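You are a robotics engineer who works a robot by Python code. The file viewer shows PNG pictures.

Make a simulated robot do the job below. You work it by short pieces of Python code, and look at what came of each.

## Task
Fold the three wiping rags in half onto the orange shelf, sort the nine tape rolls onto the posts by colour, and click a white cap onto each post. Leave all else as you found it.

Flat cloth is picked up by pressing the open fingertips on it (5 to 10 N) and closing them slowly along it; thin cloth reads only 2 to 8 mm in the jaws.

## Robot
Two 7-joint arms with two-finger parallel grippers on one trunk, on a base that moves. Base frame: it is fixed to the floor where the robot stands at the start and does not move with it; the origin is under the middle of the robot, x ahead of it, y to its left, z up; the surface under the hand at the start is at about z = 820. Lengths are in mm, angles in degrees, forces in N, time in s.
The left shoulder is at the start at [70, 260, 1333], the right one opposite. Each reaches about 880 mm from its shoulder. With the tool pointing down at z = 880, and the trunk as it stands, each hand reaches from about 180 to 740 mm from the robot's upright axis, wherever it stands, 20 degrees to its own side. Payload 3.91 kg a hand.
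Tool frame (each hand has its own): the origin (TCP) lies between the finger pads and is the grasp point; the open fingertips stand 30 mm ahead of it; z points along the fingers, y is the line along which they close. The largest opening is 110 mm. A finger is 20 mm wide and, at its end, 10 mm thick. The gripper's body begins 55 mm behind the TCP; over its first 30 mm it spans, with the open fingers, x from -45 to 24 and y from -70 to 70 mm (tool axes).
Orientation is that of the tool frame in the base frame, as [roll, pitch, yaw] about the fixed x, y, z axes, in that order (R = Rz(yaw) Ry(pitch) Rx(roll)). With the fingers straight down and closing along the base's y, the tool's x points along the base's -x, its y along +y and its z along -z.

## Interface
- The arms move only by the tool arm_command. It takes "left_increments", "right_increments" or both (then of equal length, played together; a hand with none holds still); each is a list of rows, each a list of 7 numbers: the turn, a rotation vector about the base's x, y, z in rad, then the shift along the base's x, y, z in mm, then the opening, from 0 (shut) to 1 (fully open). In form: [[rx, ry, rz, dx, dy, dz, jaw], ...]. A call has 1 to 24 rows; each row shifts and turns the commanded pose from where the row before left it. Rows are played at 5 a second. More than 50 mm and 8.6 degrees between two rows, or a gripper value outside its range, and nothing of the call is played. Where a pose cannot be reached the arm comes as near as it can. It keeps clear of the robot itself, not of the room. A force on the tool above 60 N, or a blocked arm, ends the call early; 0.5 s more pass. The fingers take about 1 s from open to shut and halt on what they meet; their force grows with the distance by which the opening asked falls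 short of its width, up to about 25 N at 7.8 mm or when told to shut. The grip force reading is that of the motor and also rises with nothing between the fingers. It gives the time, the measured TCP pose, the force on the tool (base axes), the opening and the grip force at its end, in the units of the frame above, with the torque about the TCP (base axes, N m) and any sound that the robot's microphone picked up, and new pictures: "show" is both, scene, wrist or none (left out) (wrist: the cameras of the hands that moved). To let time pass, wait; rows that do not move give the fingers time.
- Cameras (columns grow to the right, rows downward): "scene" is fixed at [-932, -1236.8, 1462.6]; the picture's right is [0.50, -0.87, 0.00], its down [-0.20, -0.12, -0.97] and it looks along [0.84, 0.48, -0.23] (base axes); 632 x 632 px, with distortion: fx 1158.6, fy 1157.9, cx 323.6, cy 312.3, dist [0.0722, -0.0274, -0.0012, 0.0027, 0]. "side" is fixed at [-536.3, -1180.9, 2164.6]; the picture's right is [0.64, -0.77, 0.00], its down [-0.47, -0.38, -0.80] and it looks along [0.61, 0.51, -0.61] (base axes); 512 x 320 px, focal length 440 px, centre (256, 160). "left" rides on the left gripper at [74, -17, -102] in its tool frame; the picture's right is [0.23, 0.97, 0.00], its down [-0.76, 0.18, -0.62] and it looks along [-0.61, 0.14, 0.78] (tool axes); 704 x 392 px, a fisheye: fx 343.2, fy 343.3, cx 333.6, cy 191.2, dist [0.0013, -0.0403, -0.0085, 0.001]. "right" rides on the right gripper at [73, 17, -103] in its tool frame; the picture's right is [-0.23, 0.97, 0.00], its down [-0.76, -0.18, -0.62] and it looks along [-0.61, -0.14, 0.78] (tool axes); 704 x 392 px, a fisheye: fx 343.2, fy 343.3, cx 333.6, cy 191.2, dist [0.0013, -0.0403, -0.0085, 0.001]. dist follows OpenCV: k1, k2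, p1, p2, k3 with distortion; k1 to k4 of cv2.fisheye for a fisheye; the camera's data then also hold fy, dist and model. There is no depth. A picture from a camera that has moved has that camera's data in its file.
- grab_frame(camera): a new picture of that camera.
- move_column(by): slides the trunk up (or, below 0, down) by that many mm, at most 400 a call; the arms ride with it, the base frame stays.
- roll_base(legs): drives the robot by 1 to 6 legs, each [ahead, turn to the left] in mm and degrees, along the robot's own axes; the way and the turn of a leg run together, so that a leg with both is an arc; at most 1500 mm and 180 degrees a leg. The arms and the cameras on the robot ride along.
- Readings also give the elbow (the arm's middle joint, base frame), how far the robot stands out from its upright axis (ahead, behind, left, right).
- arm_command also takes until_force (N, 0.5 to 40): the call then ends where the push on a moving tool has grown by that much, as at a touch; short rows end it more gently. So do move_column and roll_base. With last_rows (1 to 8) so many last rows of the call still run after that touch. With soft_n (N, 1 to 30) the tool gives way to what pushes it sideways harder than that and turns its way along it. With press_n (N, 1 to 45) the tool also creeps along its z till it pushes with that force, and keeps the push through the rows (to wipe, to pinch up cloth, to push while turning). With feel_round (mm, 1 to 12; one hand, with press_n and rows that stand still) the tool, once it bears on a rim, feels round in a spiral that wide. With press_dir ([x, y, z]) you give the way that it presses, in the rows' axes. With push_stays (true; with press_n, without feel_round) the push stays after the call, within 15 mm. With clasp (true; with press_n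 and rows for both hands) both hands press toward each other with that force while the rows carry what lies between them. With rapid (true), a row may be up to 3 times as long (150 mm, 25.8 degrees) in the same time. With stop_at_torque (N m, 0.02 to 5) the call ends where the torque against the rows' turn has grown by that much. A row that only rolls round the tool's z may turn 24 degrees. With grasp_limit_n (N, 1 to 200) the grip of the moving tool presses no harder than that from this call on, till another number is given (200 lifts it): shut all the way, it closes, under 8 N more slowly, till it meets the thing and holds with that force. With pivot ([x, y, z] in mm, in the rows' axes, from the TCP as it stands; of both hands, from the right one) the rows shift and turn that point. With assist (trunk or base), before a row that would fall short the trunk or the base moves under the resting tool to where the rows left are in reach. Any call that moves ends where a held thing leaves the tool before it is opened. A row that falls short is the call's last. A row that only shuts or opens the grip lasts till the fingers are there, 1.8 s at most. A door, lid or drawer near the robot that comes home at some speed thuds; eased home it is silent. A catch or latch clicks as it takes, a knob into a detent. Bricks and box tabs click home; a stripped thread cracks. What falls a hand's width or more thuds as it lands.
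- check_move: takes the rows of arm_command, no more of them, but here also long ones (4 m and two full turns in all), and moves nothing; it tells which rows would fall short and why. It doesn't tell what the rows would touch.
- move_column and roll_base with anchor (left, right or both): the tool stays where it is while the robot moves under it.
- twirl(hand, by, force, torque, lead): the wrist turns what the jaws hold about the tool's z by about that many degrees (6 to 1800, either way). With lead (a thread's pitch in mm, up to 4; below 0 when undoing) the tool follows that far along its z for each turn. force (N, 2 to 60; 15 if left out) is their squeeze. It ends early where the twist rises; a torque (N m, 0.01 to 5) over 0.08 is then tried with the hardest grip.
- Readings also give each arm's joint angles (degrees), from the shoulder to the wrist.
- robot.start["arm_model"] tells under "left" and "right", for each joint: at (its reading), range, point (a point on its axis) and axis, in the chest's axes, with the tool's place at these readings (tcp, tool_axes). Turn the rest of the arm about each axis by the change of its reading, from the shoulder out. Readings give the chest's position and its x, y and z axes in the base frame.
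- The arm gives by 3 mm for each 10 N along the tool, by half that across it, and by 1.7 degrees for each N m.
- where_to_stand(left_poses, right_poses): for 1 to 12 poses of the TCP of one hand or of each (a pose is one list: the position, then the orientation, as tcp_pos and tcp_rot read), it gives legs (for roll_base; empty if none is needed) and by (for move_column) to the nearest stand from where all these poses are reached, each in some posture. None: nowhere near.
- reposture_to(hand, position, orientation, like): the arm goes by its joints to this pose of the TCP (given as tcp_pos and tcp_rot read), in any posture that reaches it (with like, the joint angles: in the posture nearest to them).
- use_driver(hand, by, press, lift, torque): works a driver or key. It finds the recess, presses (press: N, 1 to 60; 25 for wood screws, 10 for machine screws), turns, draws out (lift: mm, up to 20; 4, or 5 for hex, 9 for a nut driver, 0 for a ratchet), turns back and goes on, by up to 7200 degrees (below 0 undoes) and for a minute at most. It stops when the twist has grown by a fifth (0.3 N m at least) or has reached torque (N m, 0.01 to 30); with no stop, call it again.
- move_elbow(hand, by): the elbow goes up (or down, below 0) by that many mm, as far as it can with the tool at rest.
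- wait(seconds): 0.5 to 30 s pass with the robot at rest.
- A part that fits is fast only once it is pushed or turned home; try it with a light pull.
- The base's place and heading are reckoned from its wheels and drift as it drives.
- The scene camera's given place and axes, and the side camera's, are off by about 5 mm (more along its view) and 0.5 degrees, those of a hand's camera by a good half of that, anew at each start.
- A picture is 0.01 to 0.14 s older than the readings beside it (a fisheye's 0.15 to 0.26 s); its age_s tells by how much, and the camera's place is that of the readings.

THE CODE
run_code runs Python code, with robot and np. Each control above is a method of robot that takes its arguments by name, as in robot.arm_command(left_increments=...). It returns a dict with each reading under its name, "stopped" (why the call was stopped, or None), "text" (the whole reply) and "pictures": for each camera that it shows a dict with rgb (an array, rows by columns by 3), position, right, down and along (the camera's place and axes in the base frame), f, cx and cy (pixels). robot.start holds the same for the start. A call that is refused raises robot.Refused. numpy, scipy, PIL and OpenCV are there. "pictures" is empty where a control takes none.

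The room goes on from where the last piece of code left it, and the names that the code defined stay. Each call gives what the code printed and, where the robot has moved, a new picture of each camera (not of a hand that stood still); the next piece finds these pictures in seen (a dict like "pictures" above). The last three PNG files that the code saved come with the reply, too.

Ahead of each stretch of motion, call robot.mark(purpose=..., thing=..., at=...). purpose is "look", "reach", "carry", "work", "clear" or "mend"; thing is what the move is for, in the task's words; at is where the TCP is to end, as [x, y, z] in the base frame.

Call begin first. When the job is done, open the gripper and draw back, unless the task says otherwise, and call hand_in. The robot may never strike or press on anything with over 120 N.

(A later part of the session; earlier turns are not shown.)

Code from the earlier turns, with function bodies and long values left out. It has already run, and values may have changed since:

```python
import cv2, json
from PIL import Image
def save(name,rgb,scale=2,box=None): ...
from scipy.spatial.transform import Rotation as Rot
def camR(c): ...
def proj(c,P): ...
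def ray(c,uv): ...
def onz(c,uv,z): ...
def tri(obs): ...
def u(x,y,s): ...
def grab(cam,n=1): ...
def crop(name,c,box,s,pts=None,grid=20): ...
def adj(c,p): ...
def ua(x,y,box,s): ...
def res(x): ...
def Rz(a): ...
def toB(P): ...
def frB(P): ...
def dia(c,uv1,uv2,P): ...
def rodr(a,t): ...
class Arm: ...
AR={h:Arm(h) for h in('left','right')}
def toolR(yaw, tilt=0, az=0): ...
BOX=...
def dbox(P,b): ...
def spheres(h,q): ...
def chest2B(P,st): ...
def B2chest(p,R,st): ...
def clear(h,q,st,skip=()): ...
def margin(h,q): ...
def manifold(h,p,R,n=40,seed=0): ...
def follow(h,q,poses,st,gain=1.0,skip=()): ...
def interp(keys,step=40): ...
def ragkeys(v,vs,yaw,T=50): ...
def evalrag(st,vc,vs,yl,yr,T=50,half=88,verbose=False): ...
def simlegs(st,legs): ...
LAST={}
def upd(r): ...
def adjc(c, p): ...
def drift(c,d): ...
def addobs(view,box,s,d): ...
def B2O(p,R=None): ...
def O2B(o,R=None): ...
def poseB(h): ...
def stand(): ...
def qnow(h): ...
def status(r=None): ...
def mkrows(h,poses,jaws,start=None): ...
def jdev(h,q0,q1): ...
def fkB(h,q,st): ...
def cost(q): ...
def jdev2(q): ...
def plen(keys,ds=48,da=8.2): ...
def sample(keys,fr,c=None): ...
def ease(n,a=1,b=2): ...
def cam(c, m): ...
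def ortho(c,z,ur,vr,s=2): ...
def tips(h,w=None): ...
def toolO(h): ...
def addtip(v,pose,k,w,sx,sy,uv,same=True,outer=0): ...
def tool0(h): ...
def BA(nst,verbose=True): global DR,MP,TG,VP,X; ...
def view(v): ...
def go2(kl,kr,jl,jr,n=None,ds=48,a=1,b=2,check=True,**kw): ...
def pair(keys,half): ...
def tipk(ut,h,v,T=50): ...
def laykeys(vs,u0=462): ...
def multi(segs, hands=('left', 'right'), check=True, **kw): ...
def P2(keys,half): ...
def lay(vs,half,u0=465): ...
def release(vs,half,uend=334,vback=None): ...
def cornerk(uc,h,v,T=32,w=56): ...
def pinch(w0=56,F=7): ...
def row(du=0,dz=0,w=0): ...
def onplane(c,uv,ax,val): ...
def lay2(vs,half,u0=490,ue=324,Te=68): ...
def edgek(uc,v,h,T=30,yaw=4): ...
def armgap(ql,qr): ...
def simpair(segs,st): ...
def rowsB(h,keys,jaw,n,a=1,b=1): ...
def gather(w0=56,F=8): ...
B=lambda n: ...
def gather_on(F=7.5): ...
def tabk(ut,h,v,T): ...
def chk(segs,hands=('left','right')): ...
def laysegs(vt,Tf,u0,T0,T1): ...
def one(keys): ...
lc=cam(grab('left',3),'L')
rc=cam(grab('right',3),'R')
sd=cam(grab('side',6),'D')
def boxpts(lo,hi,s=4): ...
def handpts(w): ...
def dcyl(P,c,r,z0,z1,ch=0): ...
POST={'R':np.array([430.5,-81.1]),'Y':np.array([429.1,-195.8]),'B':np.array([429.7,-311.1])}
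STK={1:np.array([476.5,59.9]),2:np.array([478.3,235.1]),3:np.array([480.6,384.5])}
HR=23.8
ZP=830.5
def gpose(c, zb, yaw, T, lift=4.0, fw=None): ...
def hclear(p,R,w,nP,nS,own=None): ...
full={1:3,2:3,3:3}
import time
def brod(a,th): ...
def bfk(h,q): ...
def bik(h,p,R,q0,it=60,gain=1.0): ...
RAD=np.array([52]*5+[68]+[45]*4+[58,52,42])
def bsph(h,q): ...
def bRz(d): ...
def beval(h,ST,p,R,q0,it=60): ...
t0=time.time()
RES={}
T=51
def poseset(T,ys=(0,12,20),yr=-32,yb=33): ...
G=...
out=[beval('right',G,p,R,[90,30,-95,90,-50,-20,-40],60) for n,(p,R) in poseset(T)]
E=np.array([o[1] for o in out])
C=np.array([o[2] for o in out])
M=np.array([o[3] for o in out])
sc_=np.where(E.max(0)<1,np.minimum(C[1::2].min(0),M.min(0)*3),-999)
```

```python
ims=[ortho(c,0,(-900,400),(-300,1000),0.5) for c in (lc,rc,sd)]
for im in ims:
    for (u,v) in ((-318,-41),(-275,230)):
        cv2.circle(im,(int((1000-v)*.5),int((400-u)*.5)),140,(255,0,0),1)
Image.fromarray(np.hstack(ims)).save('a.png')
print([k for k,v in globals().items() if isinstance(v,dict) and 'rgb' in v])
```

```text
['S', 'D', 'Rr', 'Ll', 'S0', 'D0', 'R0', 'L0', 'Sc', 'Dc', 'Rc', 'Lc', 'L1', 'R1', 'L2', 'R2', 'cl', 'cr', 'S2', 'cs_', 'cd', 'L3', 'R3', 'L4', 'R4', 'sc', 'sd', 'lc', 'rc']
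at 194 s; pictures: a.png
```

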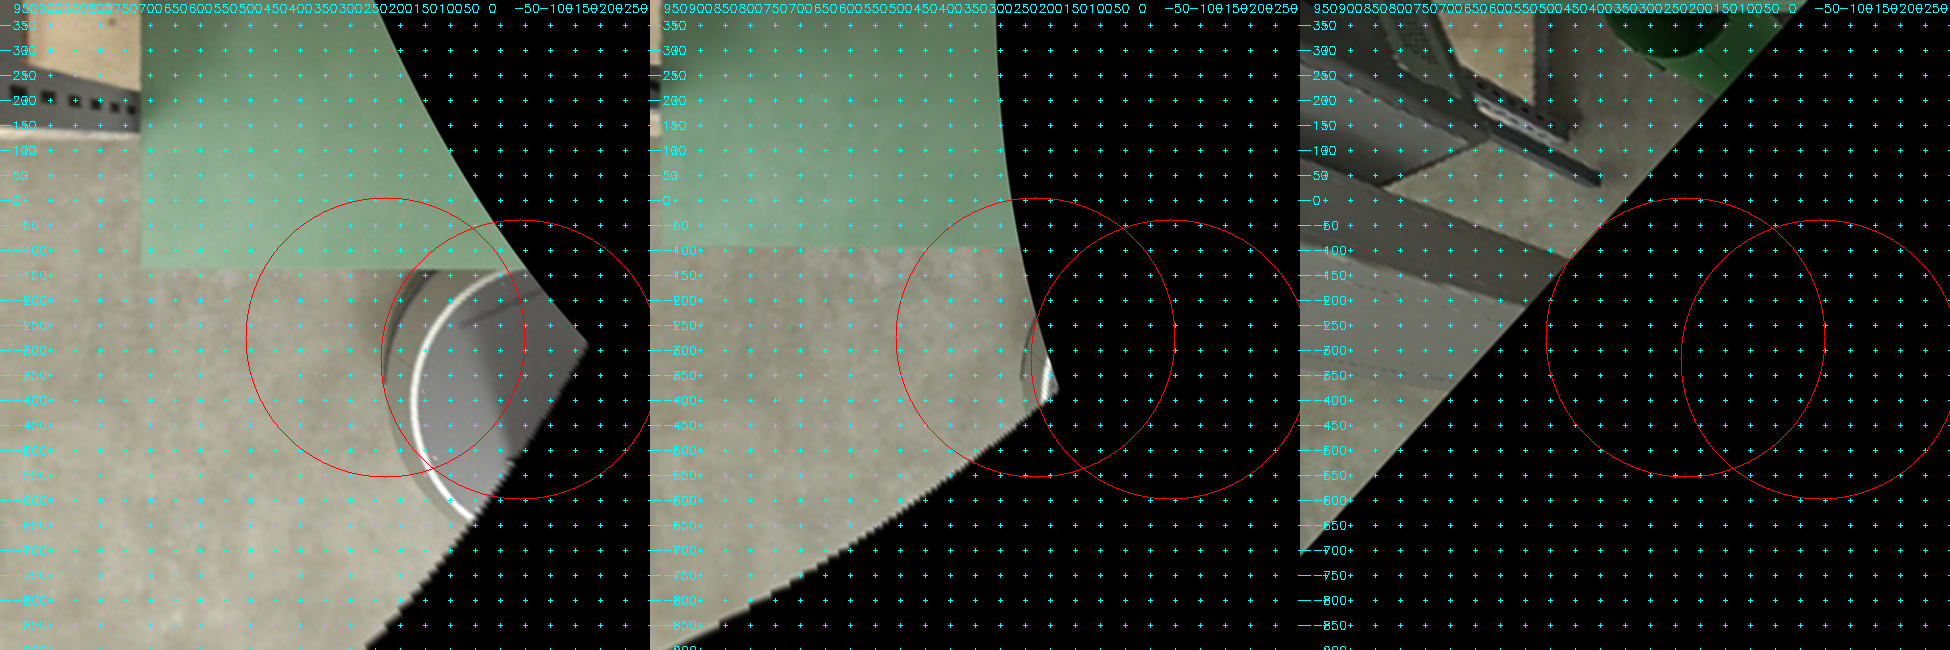

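```python
def C2B(p,R,st): return chest2B(np.array(p,float),st),Rz(st[2])@R
st0=stand()
for h in AR: print(h,B2chest(*poseB(h),st0)[0].round())
def clear2(h,q,st):
    p,R=fkB(h,q,st); c=clear(h,q,st); t=np.array([p+R@[0,s*65,z] for s in(-1,1) for z in(30,-30)])
    d=min((dbox(t,b).min()-10,n) for n,b in BOX.items()); return min((c[0],c[1]),(round(d[0]),d[1]))
def legsfor(tgt,hm):
    # turn to heading hm, straight, arc to the target heading
    du,dv=tgt[0]-st0[0],tgt[1]-st0[1]; a,b=np.radians(hm),np.radians(tgt[2])
    A=np.array([[np.cos(a),np.sin(a)-np.sin(b)],[np.sin(a),np.cos(b)-np.cos(a)]]); d,r=np.linalg.solve(A,[du,dv])
    return [[0,hm-st0[2]],[d,0],[r*(a-b),tgt[2]-hm]]
TGT=(-285,225,3,1000)
for pr,tr in(((380,-240,-70),20),((340,-260,-90),10),((400,-200,-120),25)):
  for pl in((230,380,-90),):
    kr=[C2B(pr,toolR(0,tr,0),st0)]; kl=[C2B((400,300,-40),toolR(-105,15,0),st0),C2B(pl,toolR(-90,0,0),st0)]
    Lr=follow('right',qnow('right'),interp([poseB('right')]+kr),st0); Ll_=follow('left',qnow('left'),interp([poseB('left')]+kl),st0)
    qr,ql=Lr[-1][0],Ll_[-1][0]
    print(pr,tr,all(l[1] for l in Lr),min(l[2] for l in Lr),qr.round(),all(l[1] for l in Ll_),min(l[2] for l in Ll_),ql.round(),len(Lr),len(Ll_))
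    for hm in(80,86,92,100):
        lg=legsfor(TGT,hm); ss=simlegs(st0,lg); ss+=[(*ss[-1][:3],z) for z in np.arange(1330,999,-30)]
        print('   ',hm,np.round(lg).tolist(),min(clear2('right',qr,s) for s in ss),min(clear2('left',ql,s) for s in ss),np.round(ss[-1]))
```

```text
left [571. 157. -19.]
right [499.  -3. -20.]
(380, -240, -70) 20 False (87, 'chest') [ 149.   36. -118.  142.  -62.   14.   18.] False (69, 'rackpost', 14) [ 168.   71. -123.  142.  -82.   49.  -97.] 18 12
    80 [[0.0, 56.0], [284.0, 0.0], [-22.0, -77.0]] (-41, 'rackpost') (44, 'rackmid') [-285.  225.    3. 1000.]
    86 [[0.0, 62.0], [250.0, 0.0], [25.0, -83.0]] (-33, 'rackpost') (44, 'rackmid') [-285.  225.    3. 1000.]
    92 [[0.0, 68.0], [221.0, 0.0], [68.0, -89.0]] (-23, 'rackpost') (44, 'rackmid') [-285.  225.    3. 1000.]
    100 [[0.0, 76.0], [185.0, 0.0], [120.0, -97.0]] (-3, 'rackpost') (44, 'rackmid') [-285.  225.    3. 1000.]
(340, -260, -90) 10 False (87, 'chest') [ 151.   40. -123.  142.  -59.   21.   15.] False (69, 'rackpost', 14) [ 168.   71. -123.  142.  -82.   49.  -97.] 18 12
    80 [[0.0, 56.0], [284.0, 0.0], [-22.0, -77.0]] (-49, 'rackpost') (44, 'rackmid') [-285.  225.    3. 1000.]
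    86 [[0.0, 62.0], [250.0, 0.0], [25.0, -83.0]] (-36, 'rackpost') (44, 'rackmid') [-285.  225.    3. 1000.]
    92 [[0.0, 68.0], [221.0, 0.0], [68.0, -89.0]] (-29, 'rackpost') (44, 'rackmid') [-285.  225.    3. 1000.]
    100 [[0.0, 76.0], [185.0, 0.0], [120.0, -97.0]] (-10, 'rackpost') (44, 'rackmid') [-285.  225.    3. 1000.]
(400, -200, -120) 25 False (87, 'chest') [ 143.   22. -125.  142.  -56.   -5.   27.] False (69, 'rackpost', 14) [ 168.   71. -123.  142.  -82.   49.  -97.] 17 12
    80 [[0.0, 56.0], [284.0, 0.0], [-22.0, -77.0]] (-37, 'rackpost') (44, 'rackmid') [-285.  225.    3. 1000.]
    86 [[0.0, 62.0], [250.0, 0.0], [25.0, -83.0]] (-43, 'rackpost') (44, 'rackmid') [-285.  225.    3. 1000.]
    92 [[0.0, 68.0], [221.0, 0.0], [68.0, -89.0]] (-27, 'rackpost') (44, 'rackmid') [-285.  225.    3. 1000.]
    100 [[0.0, 76.0], [185.0, 0.0], [120.0, -97.0]] (-9, 'rackpost') (44, 'rackmid') [-285.  225.    3. 1000.]
at 194 s; pictures: none, as the robot has not moved
```

```python
def legs3(tgt,d1,hm):
    s1=simlegs(st0,[[d1,hm-st0[2]]])[-1]
    du,dv=tgt[0]-s1[0],tgt[1]-s1[1]; a,b=np.radians(hm),np.radians(tgt[2])
    A=np.array([[np.cos(a),np.sin(a)-np.sin(b)],[np.sin(a),np.cos(b)-np.cos(a)]]); d,r=np.linalg.solve(A,[du,dv])
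    return [[d1,hm-st0[2]],[d,0],[r*(a-b),tgt[2]-hm]]
TGT=(-285,225,3,1000)
for pr,tr in(((430,-230,-60),12),((400,-280,-40),0)):
  for pl in((190,560,-100),):
    kr=[C2B(pr,toolR(0,tr,0),st0)]; kl=[C2B((430,380,-50),toolR(-105,15,0),st0),C2B(pl,toolR(-90,0,0),st0)]
    Lr=follow('right',qnow('right'),interp([poseB('right')]+kr),st0); Ll_=follow('left',qnow('left'),interp([poseB('left')]+kl),st0)
    qr,ql=Lr[-1][0],Ll_[-1][0]
    print(pr,tr,all(l[1] for l in Lr),min(l[2] for l in Lr),qr.round(),all(l[1] for l in Ll_),min(l[2] for l in Ll_),ql.round(),len(Lr),len(Ll_))
    print(spheres('right',qr)[[5,10,11]].round().tolist(),spheres('left',ql)[[5,10,11]].round().tolist())
    for d1,hm in((0,110),(0,120),(-80,95),(-80,105),(-140,85),(-140,95),(-180,85),(-180,95)):
        lg=legs3(TGT,d1,hm); ss=simlegs(st0,lg); s2=[(*ss[-1][:3],z) for z in np.arange(1330,999,-30)]
        print('   ',np.round(lg).tolist(),min(clear2('right',qr,s) for s in ss),min(clear2('right',qr,s) for s in s2),min(clear2('left',ql,s) for s in ss+s2),round(min(s[0] for s in ss)))
```

```text
(430, -230, -60) 12 True (87, 'chest') [ 139.   35. -111.  131.  -71.   23.    4.] False (43, 'rackpost', 14) [ 168.   85.  -77.  142.  -82.   82. -170.] 18 16
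[[294.0, -455.0, 237.0, 68.0], [346.0, -232.0, 190.0, 58.0], [390.0, -230.0, 126.0, 52.0]] [[77.0, 634.0, 66.0, 68.0], [71.0, 455.0, 218.0, 58.0], [148.0, 445.0, 224.0, 52.0]]
    [[0.0, 86.0], [147.0, 0.0], [178.0, -107.0]] (-15, 'rackpost') (26, 'shelf') (166, 'chest') -375
    [[0.0, 96.0], [114.0, 0.0], [228.0, -117.0]] (-1, 'rackpost') (26, 'shelf') (166, 'chest') -391
    [[-80.0, 71.0], [226.0, 0.0], [156.0, -92.0]] (-16, 'rackpost') (26, 'shelf') (166, 'chest') -377
    [[-80.0, 81.0], [183.0, 0.0], [220.0, -102.0]] (4, 'rackpost') (26, 'shelf') (166, 'chest') -402
    [[-140.0, 61.0], [292.0, 0.0], [131.0, -82.0]] (-15, 'rackpost') (26, 'shelf') (166, 'chest') -397
    [[-140.0, 71.0], [240.0, 0.0], [207.0, -92.0]] (11, 'rackpost') (26, 'shelf') (166, 'chest') -407
    [[-180.0, 61.0], [303.0, 0.0], [163.0, -82.0]] (-4, 'rackpost') (26, 'shelf') (166, 'chest') -419
    [[-180.0, 71.0], [249.0, 0.0], [241.0, -92.0]] (27, 'rackpost') (26, 'shelf') (166, 'chest') -427
(400, -280, -40) 0 True (87, 'chest') [ 143.   41. -115.  127.  -77.   38.   -8.] False (43, 'rackpost', 14) [ 168.   85.  -77.  142.  -82.   82. -170.] 18 16
[[263.0, -488.0, 235.0, 68.0], [353.0, -273.0, 211.0, 58.0], [400.0, -280.0, 150.0, 52.0]] [[77.0, 634.0, 66.0, 68.0], [71.0, 455.0, 218.0, 58.0], [148.0, 445.0, 224.0, 52.0]]
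    [[0.0, 86.0], [147.0, 0.0], [178.0, -107.0]] (-25, 'rackpost') (30, 'shelf') (166, 'chest') -375
    [[0.0, 96.0], [114.0, 0.0], [228.0, -117.0]] (-18, 'rackpost') (30, 'shelf') (166, 'chest') -391
    [[-80.0, 71.0], [226.0, 0.0], [156.0, -92.0]] (-27, 'rackpost') (30, 'shelf') (166, 'chest') -377
    [[-80.0, 81.0], [183.0, 0.0], [220.0, -102.0]] (-3, 'rackpost') (30, 'shelf') (166, 'chest') -402
    [[-140.0, 61.0], [292.0, 0.0], [131.0, -82.0]] (-29, 'rackpost') (30, 'shelf') (166, 'chest') -397
    [[-140.0, 71.0], [240.0, 0.0], [207.0, -92.0]] (-1, 'rackpost') (30, 'shelf') (166, 'chest') -407
    [[-180.0, 61.0], [303.0, 0.0], [163.0, -82.0]] (-10, 'rackpost') (30, 'shelf') (166, 'chest') -419
    [[-180.0, 71.0], [249.0, 0.0], [241.0, -92.0]] (20, 'rackpost') (30, 'shelf') (166, 'chest') -427
at 194 s; pictures: none, as the robot has not moved
```

```python
TGT=(-285,225,3,1000)
for pr,yr,tr in(((280,-540,-20),-10,15),((330,-500,-20),-10,15),((260,-560,-40),-20,10)):
    kr=[C2B((440,-270,-20),toolR(-60,20,-15),st0),C2B(pr,toolR(yr,tr,-40),st0)]
    Lr=follow('right',qnow('right'),interp([poseB('right')]+kr),st0); qr=Lr[-1][0]
    print(pr,tr,all(l[1] for l in Lr),min(l[2] for l in Lr),qr.round(),len(Lr),spheres('right',qr)[[5,10,11]].round().tolist())
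    for d1,hm in((0,84),(0,90),(-50,84)):
        lg=legs3(TGT,d1,hm); ss=simlegs(st0,lg); s2=[(*ss[-1][:3],z) for z in np.arange(1330,999,-30)]
        print('   ',np.round(lg).tolist(),min(clear2('right',qr,s) for s in ss),min(clear2('right',qr,s) for s in s2))
for pl,yl,tl in(((270,560,-260),-70,10),((260,600,-160),-60,15),((250,520,-330),-80,0),((280,640,-100),-50,20)):
    kl=[C2B((470,380,-80),toolR(-100,18,0),st0),C2B(pl,toolR(yl,tl,50),st0)]
    Ll_=follow('left',qnow('left'),interp([poseB('left')]+kl),st0); ql=Ll_[-1][0]
    lg=legs3(TGT,0,88); ss=simlegs(st0,lg); s2=[(*ss[-1][:3],z) for z in np.arange(1330,999,-30)]
    print(pl,all(l[1] for l in Ll_),min(l[2] for l in Ll_),ql.round(),len(Ll_),spheres('left',ql)[[5,10,11]].round().tolist(),min(clear2('left',ql,s) for s in ss+s2))
```

```text
(280, -540, -20) 15 False (87, 'chest') [ 168.   80. -110.  137.  -82.   43.  -45.] 17 [[100.0, -628.0, 90.0, 68.0], [191.0, -452.0, 214.0, 58.0], [259.0, -447.0, 178.0, 52.0]]
    [[0.0, 60.0], [261.0, 0.0], [10.0, -81.0]] (-54, 'racktop') (141, 'shelf')
    [[0.0, 66.0], [230.0, 0.0], [55.0, -87.0]] (-51, 'racktop') (141, 'shelf')
    [[-50.0, 60.0], [274.0, 0.0], [50.0, -81.0]] (-45, 'racktop') (141, 'shelf')
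(330, -500, -20) 15 False (87, 'chest') [ 168.   67. -145.  133.  -82.   28.  -32.] 17 [[129.0, -600.0, 158.0, 68.0], [292.0, -432.0, 171.0, 58.0], [329.0, -449.0, 105.0, 52.0]]
    [[0.0, 60.0], [261.0, 0.0], [10.0, -81.0]] (-57, 'racktop') (53, 'table')
    [[0.0, 66.0], [230.0, 0.0], [55.0, -87.0]] (-67, 'rackpost') (53, 'table')
    [[-50.0, 60.0], [274.0, 0.0], [50.0, -81.0]] (-47, 'racktop') (53, 'table')
(260, -560, -40) 10 False (87, 'chest') [168.  84. -88. 142. -82.  57. -52.] 18 [[84.0, -633.0, 70.0, 68.0], [110.0, -452.0, 216.0, 58.0], [186.0, -443.0, 208.0, 52.0]]
    [[0.0, 60.0], [261.0, 0.0], [10.0, -81.0]] (-22, 'rackpost') (168, 'chest')
    [[0.0, 66.0], [230.0, 0.0], [55.0, -87.0]] (-23, 'rackpost') (168, 'chest')
    [[-50.0, 60.0], [274.0, 0.0], [50.0, -81.0]] (-2, 'rackpost') (168, 'chest')
(270, 560, -260) False (28, 'rackpost', 14) [  56.  101.  -62.  134.  -80.   -9. -126.] 17 [[39.0, 637.0, 39.0, 68.0], [247.0, 535.0, 5.0, 58.0], [249.0, 535.0, -73.0, 52.0]] (78, 'rackmid')
(260, 600, -160) False (28, 'rackpost', 14) [  37.  118.  -39.  132.  -72.    2. -123.] 16 [[-8.0, 603.0, 144.0, 68.0], [214.0, 544.0, 97.0, 58.0], [228.0, 562.0, 24.0, 52.0]] (95, 'rackmid')
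(250, 520, -330) False (28, 'rackpost', 14) [ 100.   97. -115.  131.  -79.  -11. -136.] 18 [[56.0, 639.0, -16.0, 68.0], [258.0, 532.0, -64.0, 58.0], [250.0, 520.0, -140.0, 52.0]] (92, 'rackmid')
(280, 640, -100) False (28, 'rackpost', 14) [154.  35.  49. 142. -82. 113. -94.] 17 [[184.0, 495.0, 276.0, 68.0], [-5.0, 506.0, 139.0, 58.0], [-53.0, 464.0, 183.0, 52.0]] (165, 'racktop')
at 194 s; pictures: none, as the robot has not moved
```

```python
rng_=np.random.default_rng(0)
def allsph(h,q):
    p,R,P,A=bfk(h,q); S=bsph(h,q)
    ex=np.array([[74,17 if h=='right' else -17,-105],[-10,-48,-85],[-10,0,-85],[-10,48,-85],[0,-45,10],[0,45,10]],float)
    return np.concatenate([S,p[:,None]+np.einsum('nij,kj->nki',R,ex)],1),np.r_[RAD,26,32,32,32,25,25],p,R
def sweepclear(h,q,ss):
    S,rad,p,R=allsph(h,q); c=(dbox(S[:,2:],([-40,-175,-180],[140,175,75]))-rad[2:]).min(1)
    for s in ss:
        PB=S@Rz(s[2]).T+[s[0],s[1],s[3]]
        for n in('table','shelf','rackpost','racktop','rackmid'): c=np.minimum(c,(dbox(PB,BOX[n])-rad).min(1))
    return c,S,p,R
def search(h,ss,qnext,N=3000,cmin=50,rmax=700):
    a=AR[h]; mid=a.rng.mean(1); hw=(a.rng[:,1]-a.rng[:,0])/2; q0=qnow(h); mu=q0.copy(); sg=np.full(7,35.); W=np.array([1,1,.7,1,.5,.5,.25])
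    for it in range(9):
        q=np.clip(mu+sg*rng_.normal(size=(N,7)),a.rng[:,0]+8,a.rng[:,1]-8); c,S,p,R=sweepclear(h,q,ss)
        rr=np.hypot(S[...,0],S[...,1]).max(1)
        cost=np.linalg.norm((q-q0)*W,axis=1)+(np.linalg.norm((q-qnext)*W,axis=1) if qnext is not None else 0)+40*(((q-mid)/hw)**6).sum(1)+4*np.maximum(cmin-c,0)+2*np.maximum(rr-rmax,0)
        i=np.argsort(cost)[:60]; mu=q[i].mean(0); sg=q[i].std(0)*1.3+1
    i=i[0]; return q[i],c[i],rr[i],p[i],R[i],cost[i]
qn=beval('right',np.array([TGT]),*gpose(STK[1]-[90,0],920,0,51),[90,30,-95,90,-50,-20,-40])[0][0]; print(qn.round())
for d1,hm in((0,86),(-80,90),(-160,92)):
    lg=legs3(TGT,d1,hm); ss=simlegs(st0,lg); ss=ss[len(ss)//3::2]+[(*ss[-1][:3],z) for z in np.arange(1330,999,-55)]
    print(np.round(lg).tolist())
    for h in('right','left'):
        q,c,rr,p,R,cost=search(h,ss,qn if h=='right' else None,1200); print('  ',h,q.round(),round(c),round(rr),p.round(),R[:,2].round(2),R[:,0].round(2),round(cost))
```

```text
[ 123.   27. -111.  109.  -69.  -25.   -7.]
[[0.0, 62.0], [250.0, 0.0], [25.0, -83.0]]
   right [142.  13. -83.  95. -41. -16.  62.] 56 510 [485. 114. 341.] [ 0.7  0.7 -0. ] [ 0.7 -0.7 -0.1] 96
   left [139.  28. -80. 114. -41.  12. -89.] 51 506 [391. -41. 226.] [ 0.3 -0.8 -0.4] [-0.6 -0.5  0.6] 37
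[[-80.0, 66.0], [250.0, 0.0], [121.0, -87.0]]
   right [137.  16. -84.  96. -35. -13.  88.] 50 537 [499. 105. 316.] [ 0.6  0.8 -0.1] [ 0.6 -0.5 -0.6] 95
   left [141.  25. -84. 112. -42.  10. -73.] 53 489 [416. -48. 217.] [ 0.4 -0.8 -0.5] [-0.4 -0.6  0.7] 37
[[-160.0, 68.0], [259.0, 0.0], [202.0, -89.0]]
   right [ 128.    6. -101.  114.  -47.   31.   64.] 52 459 [371.  50. -69.] [-0.1  0.3 -0.9] [ 0.8 -0.5 -0.2] 89
   left [141.  26. -84. 113. -41.  15. -95.] 53 494 [399. -45. 208.] [ 0.3 -0.8 -0.5] [-0.7 -0.6  0.5] 36
at 194 s; pictures: none, as the robot has not moved
```

```python
def search(h,ss,qnext,N=3000,cmin=50,rmax=700,extra=None,mu=None):
    a=AR[h]; mid=a.rng.mean(1); hw=(a.rng[:,1]-a.rng[:,0])/2; q0=qnow(h); mu=q0.copy() if mu is None else np.array(mu,float); sg=np.full(7,35.); W=np.array([1,1,.7,1,.5,.5,.25])
    for it in range(12):
        q=np.clip(mu+sg*rng_.normal(size=(N,7)),a.rng[:,0]+8,a.rng[:,1]-8); c,S,p,R=sweepclear(h,q,ss)
        rr=np.hypot(S[...,0],S[...,1]).max(1)
        cost=np.linalg.norm((q-q0)*W,axis=1)+(np.linalg.norm((q-qnext)*W,axis=1) if qnext is not None else 0)+40*(((q-mid)/hw)**6).sum(1)+4*np.maximum(cmin-c,0)+2*np.maximum(rr-rmax,0)+(extra(S,p,R) if extra else 0)
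        i=np.argsort(cost)[:60]; mu=q[i].mean(0); sg=q[i].std(0)*1.3+1
    i=i[0]; return q[i],c[i],rr[i],p[i],R[i],cost[i]
lg=legs3(TGT,-130,92); ss=simlegs(st0,lg); ss=ss[len(ss)//3::2]+[(*ss[-1][:3],z) for z in np.arange(1330,999,-55)]
print(np.round(lg).tolist())
for mu in(None,[60,50,-60,100,-40,0,-90]):
    q,c,rr,p,R,cost=search('left',ss,None,1200,extra=lambda S,p,R:np.maximum(220-S[...,1].min(1),0)+60*(1+R[:,2,2]),mu=mu); print('left',q.round(),round(c),round(rr),p.round(),R[:,2].round(2),R[:,0].round(2),round(cost),spheres('left',q)[[5,10]].round().tolist())
q,c,rr,p,R,cost=search('right',ss,qn,1200,extra=lambda S,p,R:np.maximum(p[:,1]+20,0)+np.maximum(p[:,2]-0,0)); print('right',q.round(),round(c),round(rr),p.round(),R[:,2].round(2),R[:,0].round(2),round(cost))
```

```text
[[-130.0, 68.0], [252.0, 0.0], [177.0, -89.0]]
left [  72.   78. -119.  107.  -46.   -5.  -39.] 50 664 [ 290.  495. -471.] [-0.1 -0.2 -1. ] [ 0.9  0.5 -0.1] 93 [[164.0, 625.0, -46.0, 68.0], [312.0, 546.0, -209.0, 58.0]]
left [  69.   74. -119.  112.  -48.  -21.  -77.] 52 644 [ 278.  490. -487.] [-0.1  0.  -1. ] [ 0.9 -0.3 -0.1] 93 [[184.0, 617.0, -60.0, 68.0], [308.0, 509.0, -226.0, 58.0]]
right [ 132.   14. -102.  115.  -55.   36.   67.] 50 475 [396. -23. -45.] [-0.1  0.2 -1. ] [ 0.7 -0.7 -0.2] 94
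at 194 s; pictures: none, as the robot has not moved
```

```python
kl=[C2B((480,290,-130),toolR(-100,18,0),st0),C2B((370,420,-300),toolR(-80,6,0),st0),C2B((270,500,-450),toolR(-60,0,0),st0)]
kr=[C2B((380,-20,-60),toolR(-25,0,0),st0)]
def mkpath(h,keys,n,a=1,b=2,start=None):
    k=[start or poseB(h)]+[(np.array(p,float),R) for p,R in keys]; return sample(k,ease(n,a,b))
n=17
Ll_=follow('left',qnow('left'),mkpath('left',kl,n),st0); Lr=follow('right',qnow('right'),mkpath('right',kr,n),st0)
for L in(Ll_,Lr): print(all(l[1] for l in L),min(l[2] for l in L),L[-1][0].round())
print([armgap(a[0],b[0])[0] for a,b in zip(Ll_,Lr)])
print(chk([(dict(left=kl,right=kr),0,n,1,2)]))
ql,qr=Ll_[-1][0],Lr[-1][0]
for d1,hm in((-100,92),(-130,92),(-160,92)):
    lg=legs3(TGT,d1,hm); ss=simlegs(st0,lg); s2=[(*ss[-1][:3],z) for z in np.arange(1330,999,-30)]
    print(np.round(lg).tolist(),min(clear2('right',qr,s) for s in ss),min(clear2('right',qr,s) for s in s2),min(clear2('left',ql,s) for s in ss+s2),round(min(s[0] for s in ss)))
print(np.hypot(*spheres('left',ql)[:,:2].T).max())
```

```text
True (44, 'rackpost', 14) [  67.   83. -111.  118.  -51.  -22. -122.]
True (88, 'chest') [ 135.    5. -102.  116.  -62.   36.   50.]
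[46, 68, 94, 123, 154, 186, 216, 247, 275, 299, 327, 351, 377, 383, 379, 376, 375]
every row is in reach
[[-100.0, 68.0], [245.0, 0.0], [152.0, -89.0]] (42, 'rackpost') (76, 'shelf') (68, 'rackmid') -378
[[-130.0, 68.0], [252.0, 0.0], [177.0, -89.0]] (50, 'rackpost') (76, 'shelf') (68, 'rackmid') -393
[[-160.0, 68.0], [259.0, 0.0], [202.0, -89.0]] (58, 'rackpost') (76, 'shelf') (68, 'rackmid') -408
646.4618441248317
at 194 s; pictures: scene, side
```

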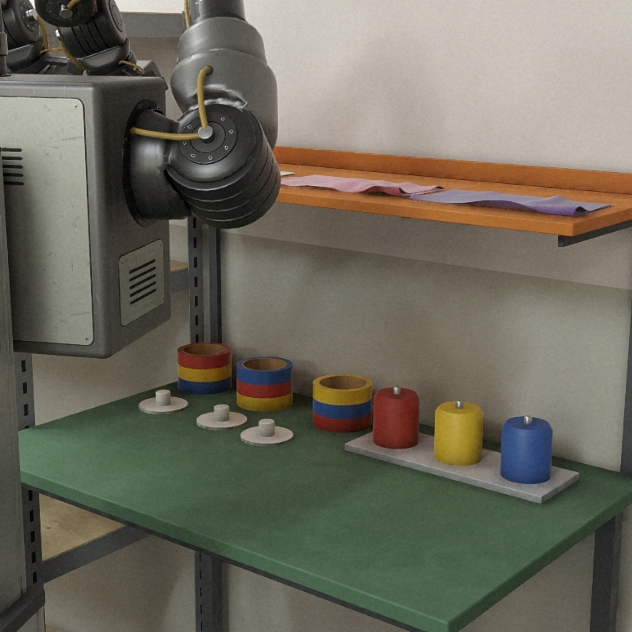

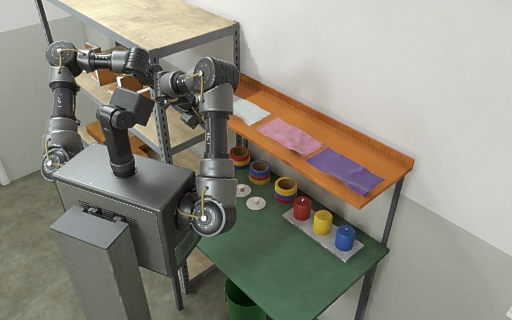

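```python
robot.mark(purpose='clear',thing='white wiping rag',at=[float(x) for x in B2O(kr[-1][0])])
r=multi([(dict(left=kl,right=kr),dict(left=20,right=([0,0.3,1],[20,20,110])),17,1,2)])
print(LAST['stands out'])
lc=cam(grab('left',3),'L'); rc=cam(grab('right',3),'R'); sd=cam(grab('side',6),'D'); sc=cam(grab('scene',6),'S')
im=ortho(lc,0,(-1400,200),(-500,1100),0.5)
Image.fromarray(im).save('a.png')
Image.fromarray(np.vstack([lc['rgb'],rc['rgb']])).resize((1056,1176),Image.BICUBIC).save('b.png')
print(lc['position'],lc['along'])
```

```text
t 197.5 stopped: None {"left joints allow a turn about the tool's z of": [50.0, -290.0], "right joints allow a turn about the tool's z of": [120.0, -230.0]}
left [-273.1  524.5  879.1] z [-0.005, -0.003, -1.0] x [0.804, -0.595, -0.002] w 19.9 g 0.2 F [0.3, -0.1, 0.2] q [  80.   82. -126.  118.  -49.  -21. -121.] el [-440.  595. 1296.] (239, 'table', 13)
right [  36.2   93.9 1269.5] z [-0.002, -0.002, -1.0] x [1.0, -0.026, -0.002] w 109.5 g 0.0 F [0.1, 0.0, 0.4] q [ 141.    4. -109.  116.  -52.   38.   52.] el [  76. -146. 1614.] (114, 'chest')
[460.0, 280.0, 700.0, 330.0]
[-204.6  493.3  976.6] [-0.6  0.2 -0.8]
at 198 s; pictures: scene, right, left, side, a.png, b.png
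```

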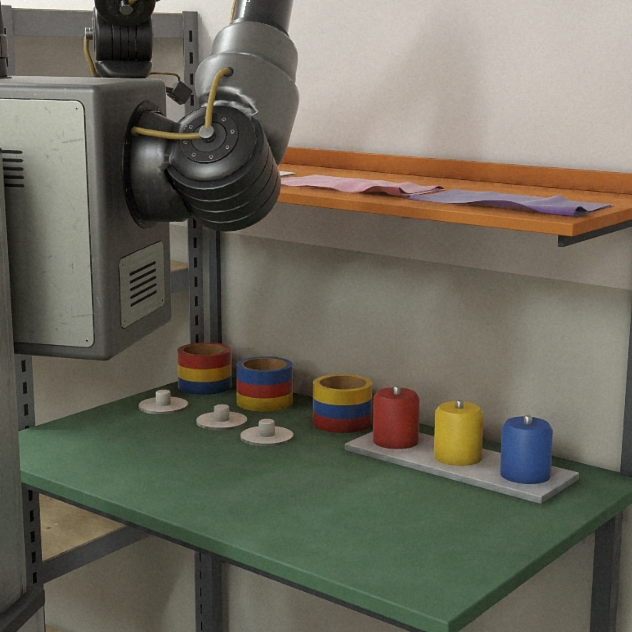

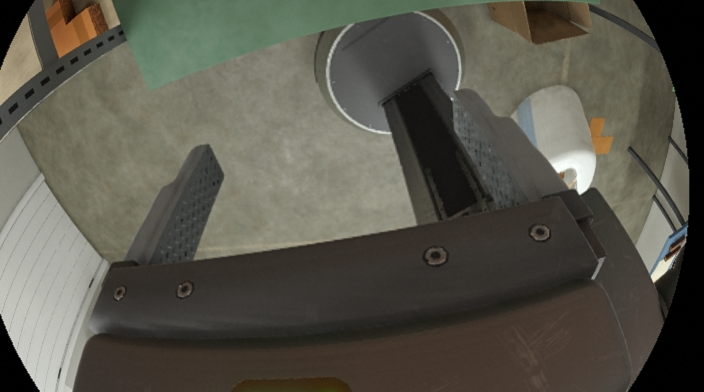

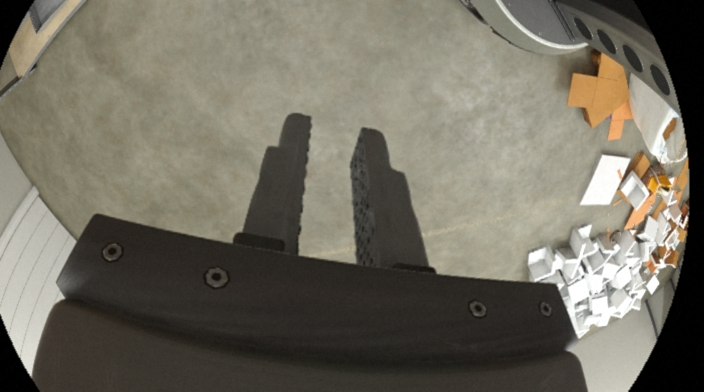

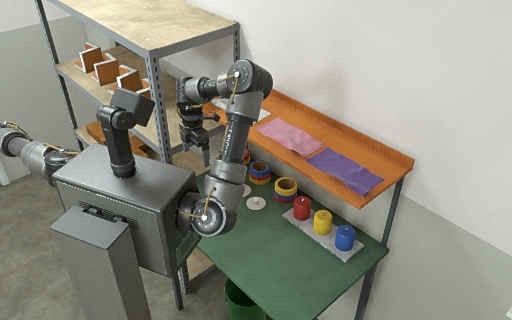

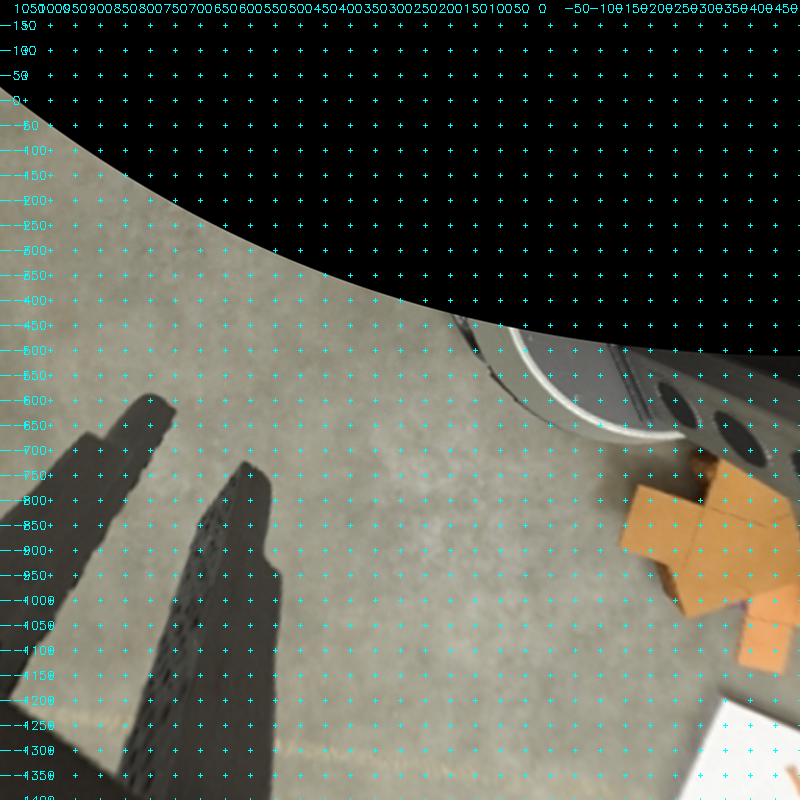

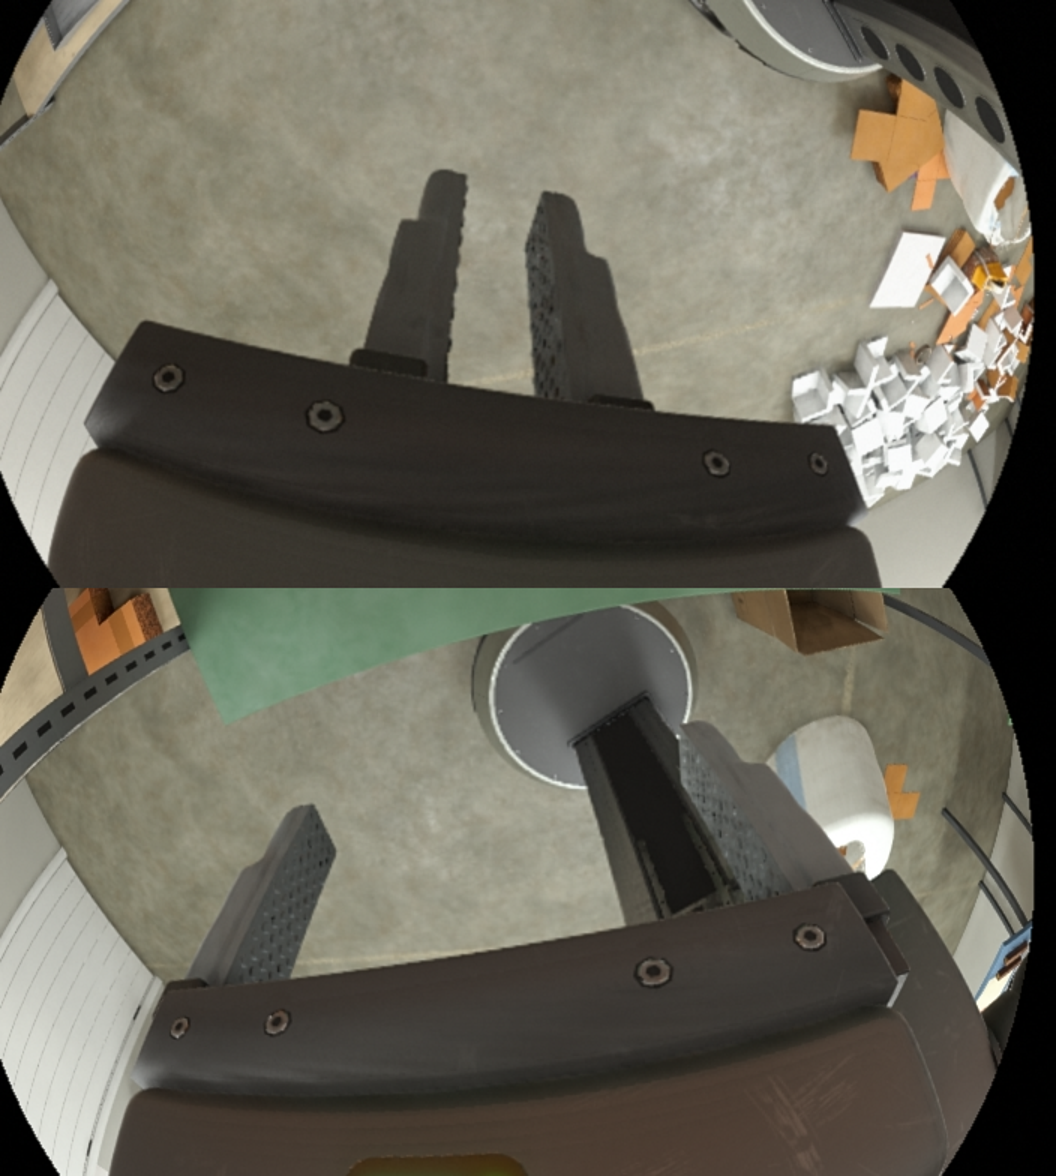

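```python
st0=stand(); ql,qr=qnow('left'),qnow('right')
for tg in((-285,225,3,1000),(-295,215,5,1000)):
  for d1,hm in((0,100),(0,106),(0,112),(0,118)):
    lg=legs3(tg,d1,hm); ss=simlegs(st0,lg); s2=[(*ss[-1][:3],z) for z in np.arange(1330,999,-30)]
    el=[fkB('left',ql,s)[0] for s in ss]
    print(tg,np.round(lg).tolist(),min(clear2('right',qr,s) for s in ss),min(clear2('right',qr,s) for s in s2),min(clear2('left',ql,s) for s in ss+s2),round(min(s[0] for s in ss)),el[len(simlegs(st0,lg[:1]))-1].round())
G=np.array([(-285,225,3,1000),(-295,215,5,1000),(-295,215,5,1030),(-305,195,8,1020)],float)
out=[beval('right',G,p,R,[90,30,-95,90,-50,-20,-40],60) for n,(p,R) in poseset(51)]
E=np.array([o[1] for o in out]);C=np.array([o[2] for o in out]);M=np.array([o[3] for o in out])
for i in range(len(G)): print(G[i],C[:,i].round().astype(int).tolist(),M[:,i].round().astype(int).tolist(),E[:,i].max().round(1))
crop('a.png',lc,(540,20,704,230),5); crop('b.png',rc,(470,0,704,220),5)
```

```text
(-285, 225, 3, 1000) [[0.0, 76.0], [185.0, 0.0], [121.0, -97.0]] (29, 'rackpost') (77, 'shelf') (68, 'rackmid') -352 [-858.  138.  879.]
(-285, 225, 3, 1000) [[0.0, 82.0], [162.0, 0.0], [156.0, -103.0]] (36, 'rackpost') (77, 'shelf') (68, 'rackmid') -367 [-874.   80.  879.]
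(-285, 225, 3, 1000) [[0.0, 88.0], [140.0, 0.0], [189.0, -109.0]] (43, 'rackpost') (77, 'shelf') (68, 'rackmid') -379 [-883.   22.  879.]
(-285, 225, 3, 1000) [[0.0, 94.0], [120.0, 0.0], [219.0, -115.0]] (48, 'rackpost') (77, 'shelf') (68, 'rackmid') -388 [-887.  -38.  879.]
(-295, 215, 5, 1000) [[0.0, 76.0], [185.0, 0.0], [104.0, -95.0]] (35, 'rackpost') (82, 'table') (94, 'rackmid') -352 [-858.  138.  879.]
(-295, 215, 5, 1000) [[0.0, 82.0], [162.0, 0.0], [139.0, -101.0]] (43, 'rackpost') (82, 'table') (94, 'rackmid') -367 [-874.   80.  879.]
(-295, 215, 5, 1000) [[0.0, 88.0], [141.0, 0.0], [171.0, -107.0]] (50, 'rackpost') (82, 'table') (94, 'rackmid') -379 [-883.   22.  879.]
(-295, 215, 5, 1000) [[0.0, 94.0], [121.0, 0.0], [201.0, -113.0]] (55, 'rackpost') (82, 'table') (94, 'rackmid') -388 [-887.  -38.  879.]
[-285.  225.    3. 1000.] [40, 40, 36, 42, 30, 52, 18, 17, 33, 37, 16, 30] [21, 18, 25, 21, 12, 9, 7, 7, 30, 21, 35, 26] 0.0
[-295.  215.    5. 1000.] [40, 39, 36, 43, 30, 53, 18, 17, 33, 37, 16, 30] [21, 18, 25, 21, 12, 10, 7, 6, 29, 20, 35, 25] 0.0
[-295.  215.    5. 1030.] [40, 38, 36, 42, 30, 54, 18, 15, 33, 36, 16, 30] [23, 19, 28, 22, 13, 11, 7, 6, 33, 22, 38, 28] 0.0
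[-305.  195.    8. 1020.] [40, 38, 36, 42, 30, 56, 18, 16, 33, 34, 16, 31] [21, 18, 26, 21, 13, 11, 6, 5, 31, 20, 37, 25] 0.0
at 198 s; pictures: a.png, b.png
```

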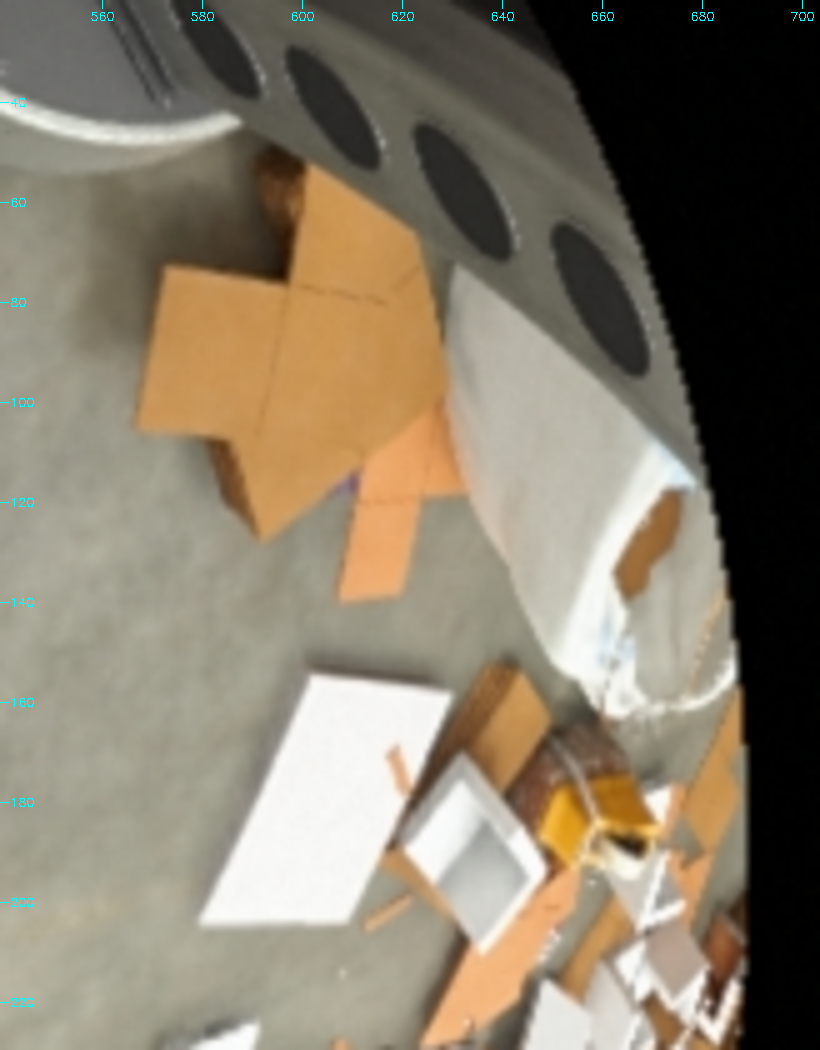

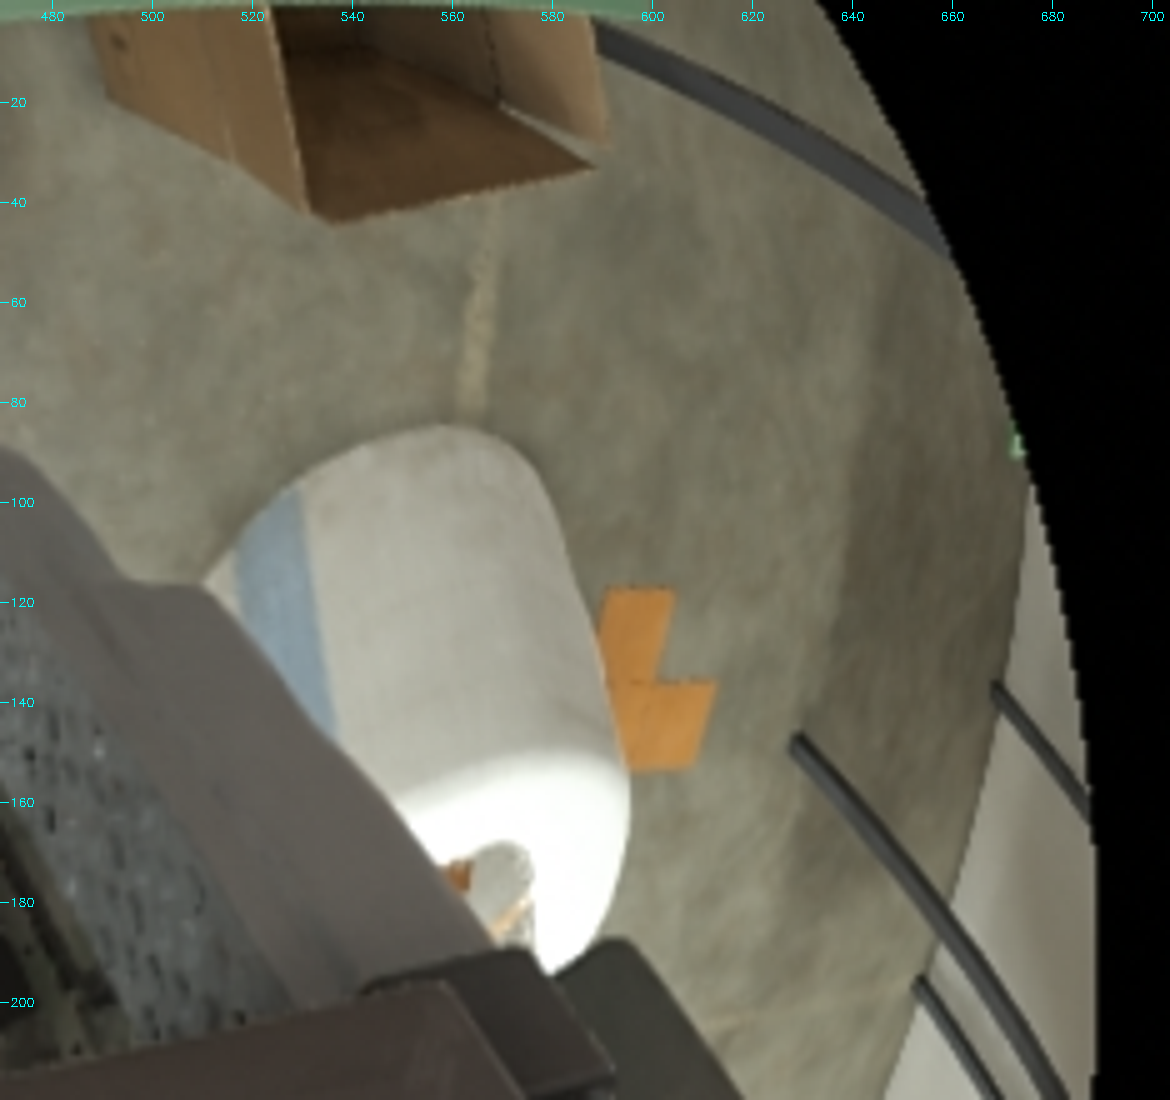

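```python
p1,R1_=gpose(STK[1],820+2*HR,0,51)
robot.mark(purpose='reach',thing='yellow tape roll',at=[float(x) for x in B2O(p1)])
r=robot.roll_base(legs=[[0,82],[162,0],[139,-101]]); status(r); print(stand()); print(r['text'][:300])
```

```text
t 207.0 stopped: None {}
left [-46.9 727.3 879.3] z [-0.005, -0.001, -1.0] x [0.534, -0.845, -0.002] w 19.9 g 0.1 F [0.0, -0.1, 0.1] q [  79.   82. -126.  118.  -48.  -21. -122.] el [-176.  852. 1298.] (73, 'rackmid', 13)
right [  87.1  213.9 1269.7] z [-0.003, -0.003, -1.0] x [0.922, -0.388, -0.002] w 109.5 g 0.1 F [0.1, -0.4, 0.5] q [ 141.    3. -110.  116.  -51.   38.   53.] el [  34.  -22. 1618.] (113, 'chest')
(np.float64(-293.90665473487746), np.float64(216.32043534047764), np.float64(2.5516158932828974), np.float64(1330.7))
time_s: 207.0
left_tcp_pos: [270.1, 403.0, 879.3]
left_tcp_rot: [179.7, 0.1, -64.8]
left_ft_force: [0.0, -0.1, 0.1]
left_wrist_torque: [0.02, 0.01, 0.0]
left_width: 19.9
left_grip_force: 0.1
left_joint angles: [79.3, 81.5, -125.5, 117.8, -48.2, -20.9, -121.6]
left_elbow: [157.0, 543.0, 1298.0]
right
at 207 s; pictures: scene, right, left, side
```

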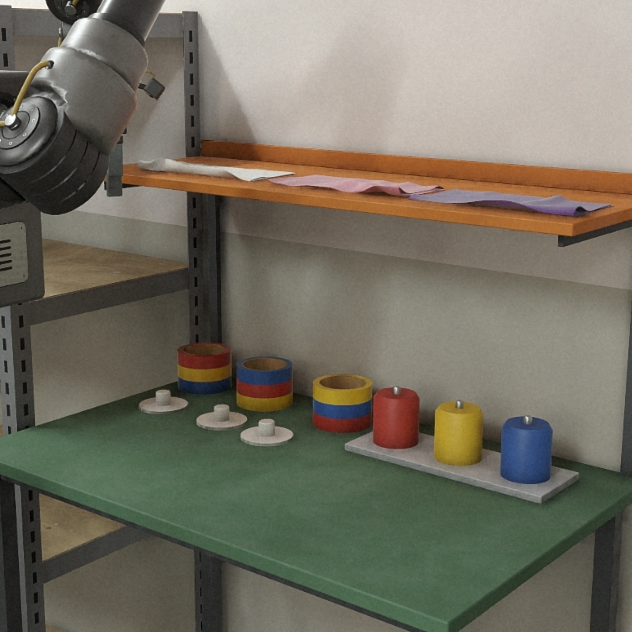

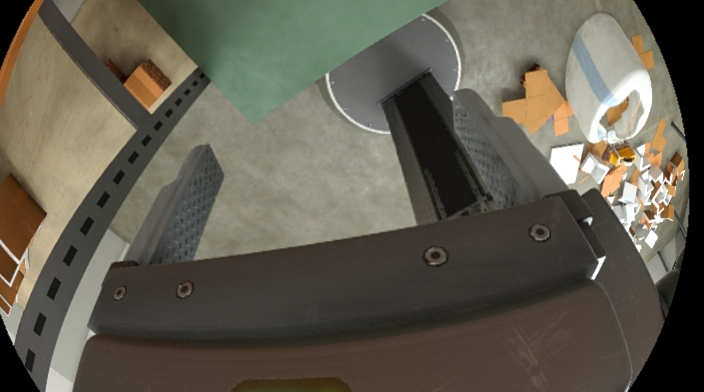

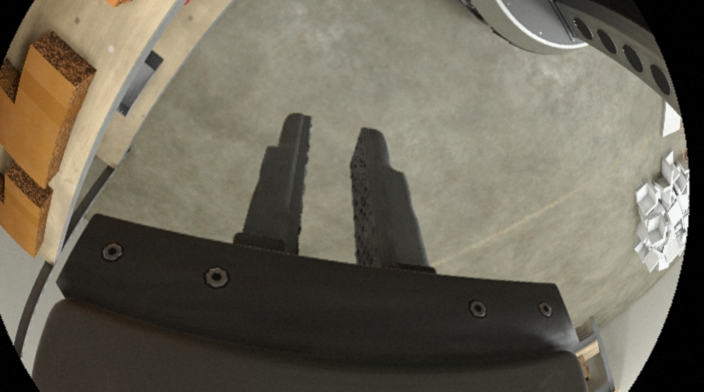

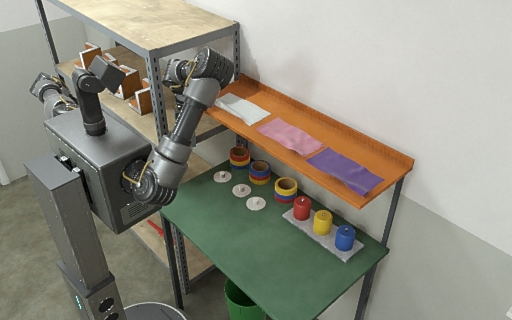

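```python
Sraw=grab('scene',10); Draw=grab('side',10); R5=grab('right',4); L5=grab('left',4)
sc=cam(Sraw,'S'); sd=cam(Draw,'D'); rc=cam(R5,'R'); lc=cam(L5,'L')
crop('a.png',sc,(120,135,400,215),5)
Image.fromarray(ortho(sd,1241,(230,560),(-460,460),1.5)).save('b.png')
pts=[[0,v,820] for v in range(448,0,-25)]+[[u,448,820] for u in range(0,200,25)]+[[106,459,z] for z in range(800,1400,40)]
crop('c.png',rc,(0,0,480,260),3,pts=np.array(pts,float))
print(onz(rc,[(253,123)],820))
```

```text
[[  3.9 450.9 820. ]]
at 207 s; pictures: a.png, b.png, c.png
```

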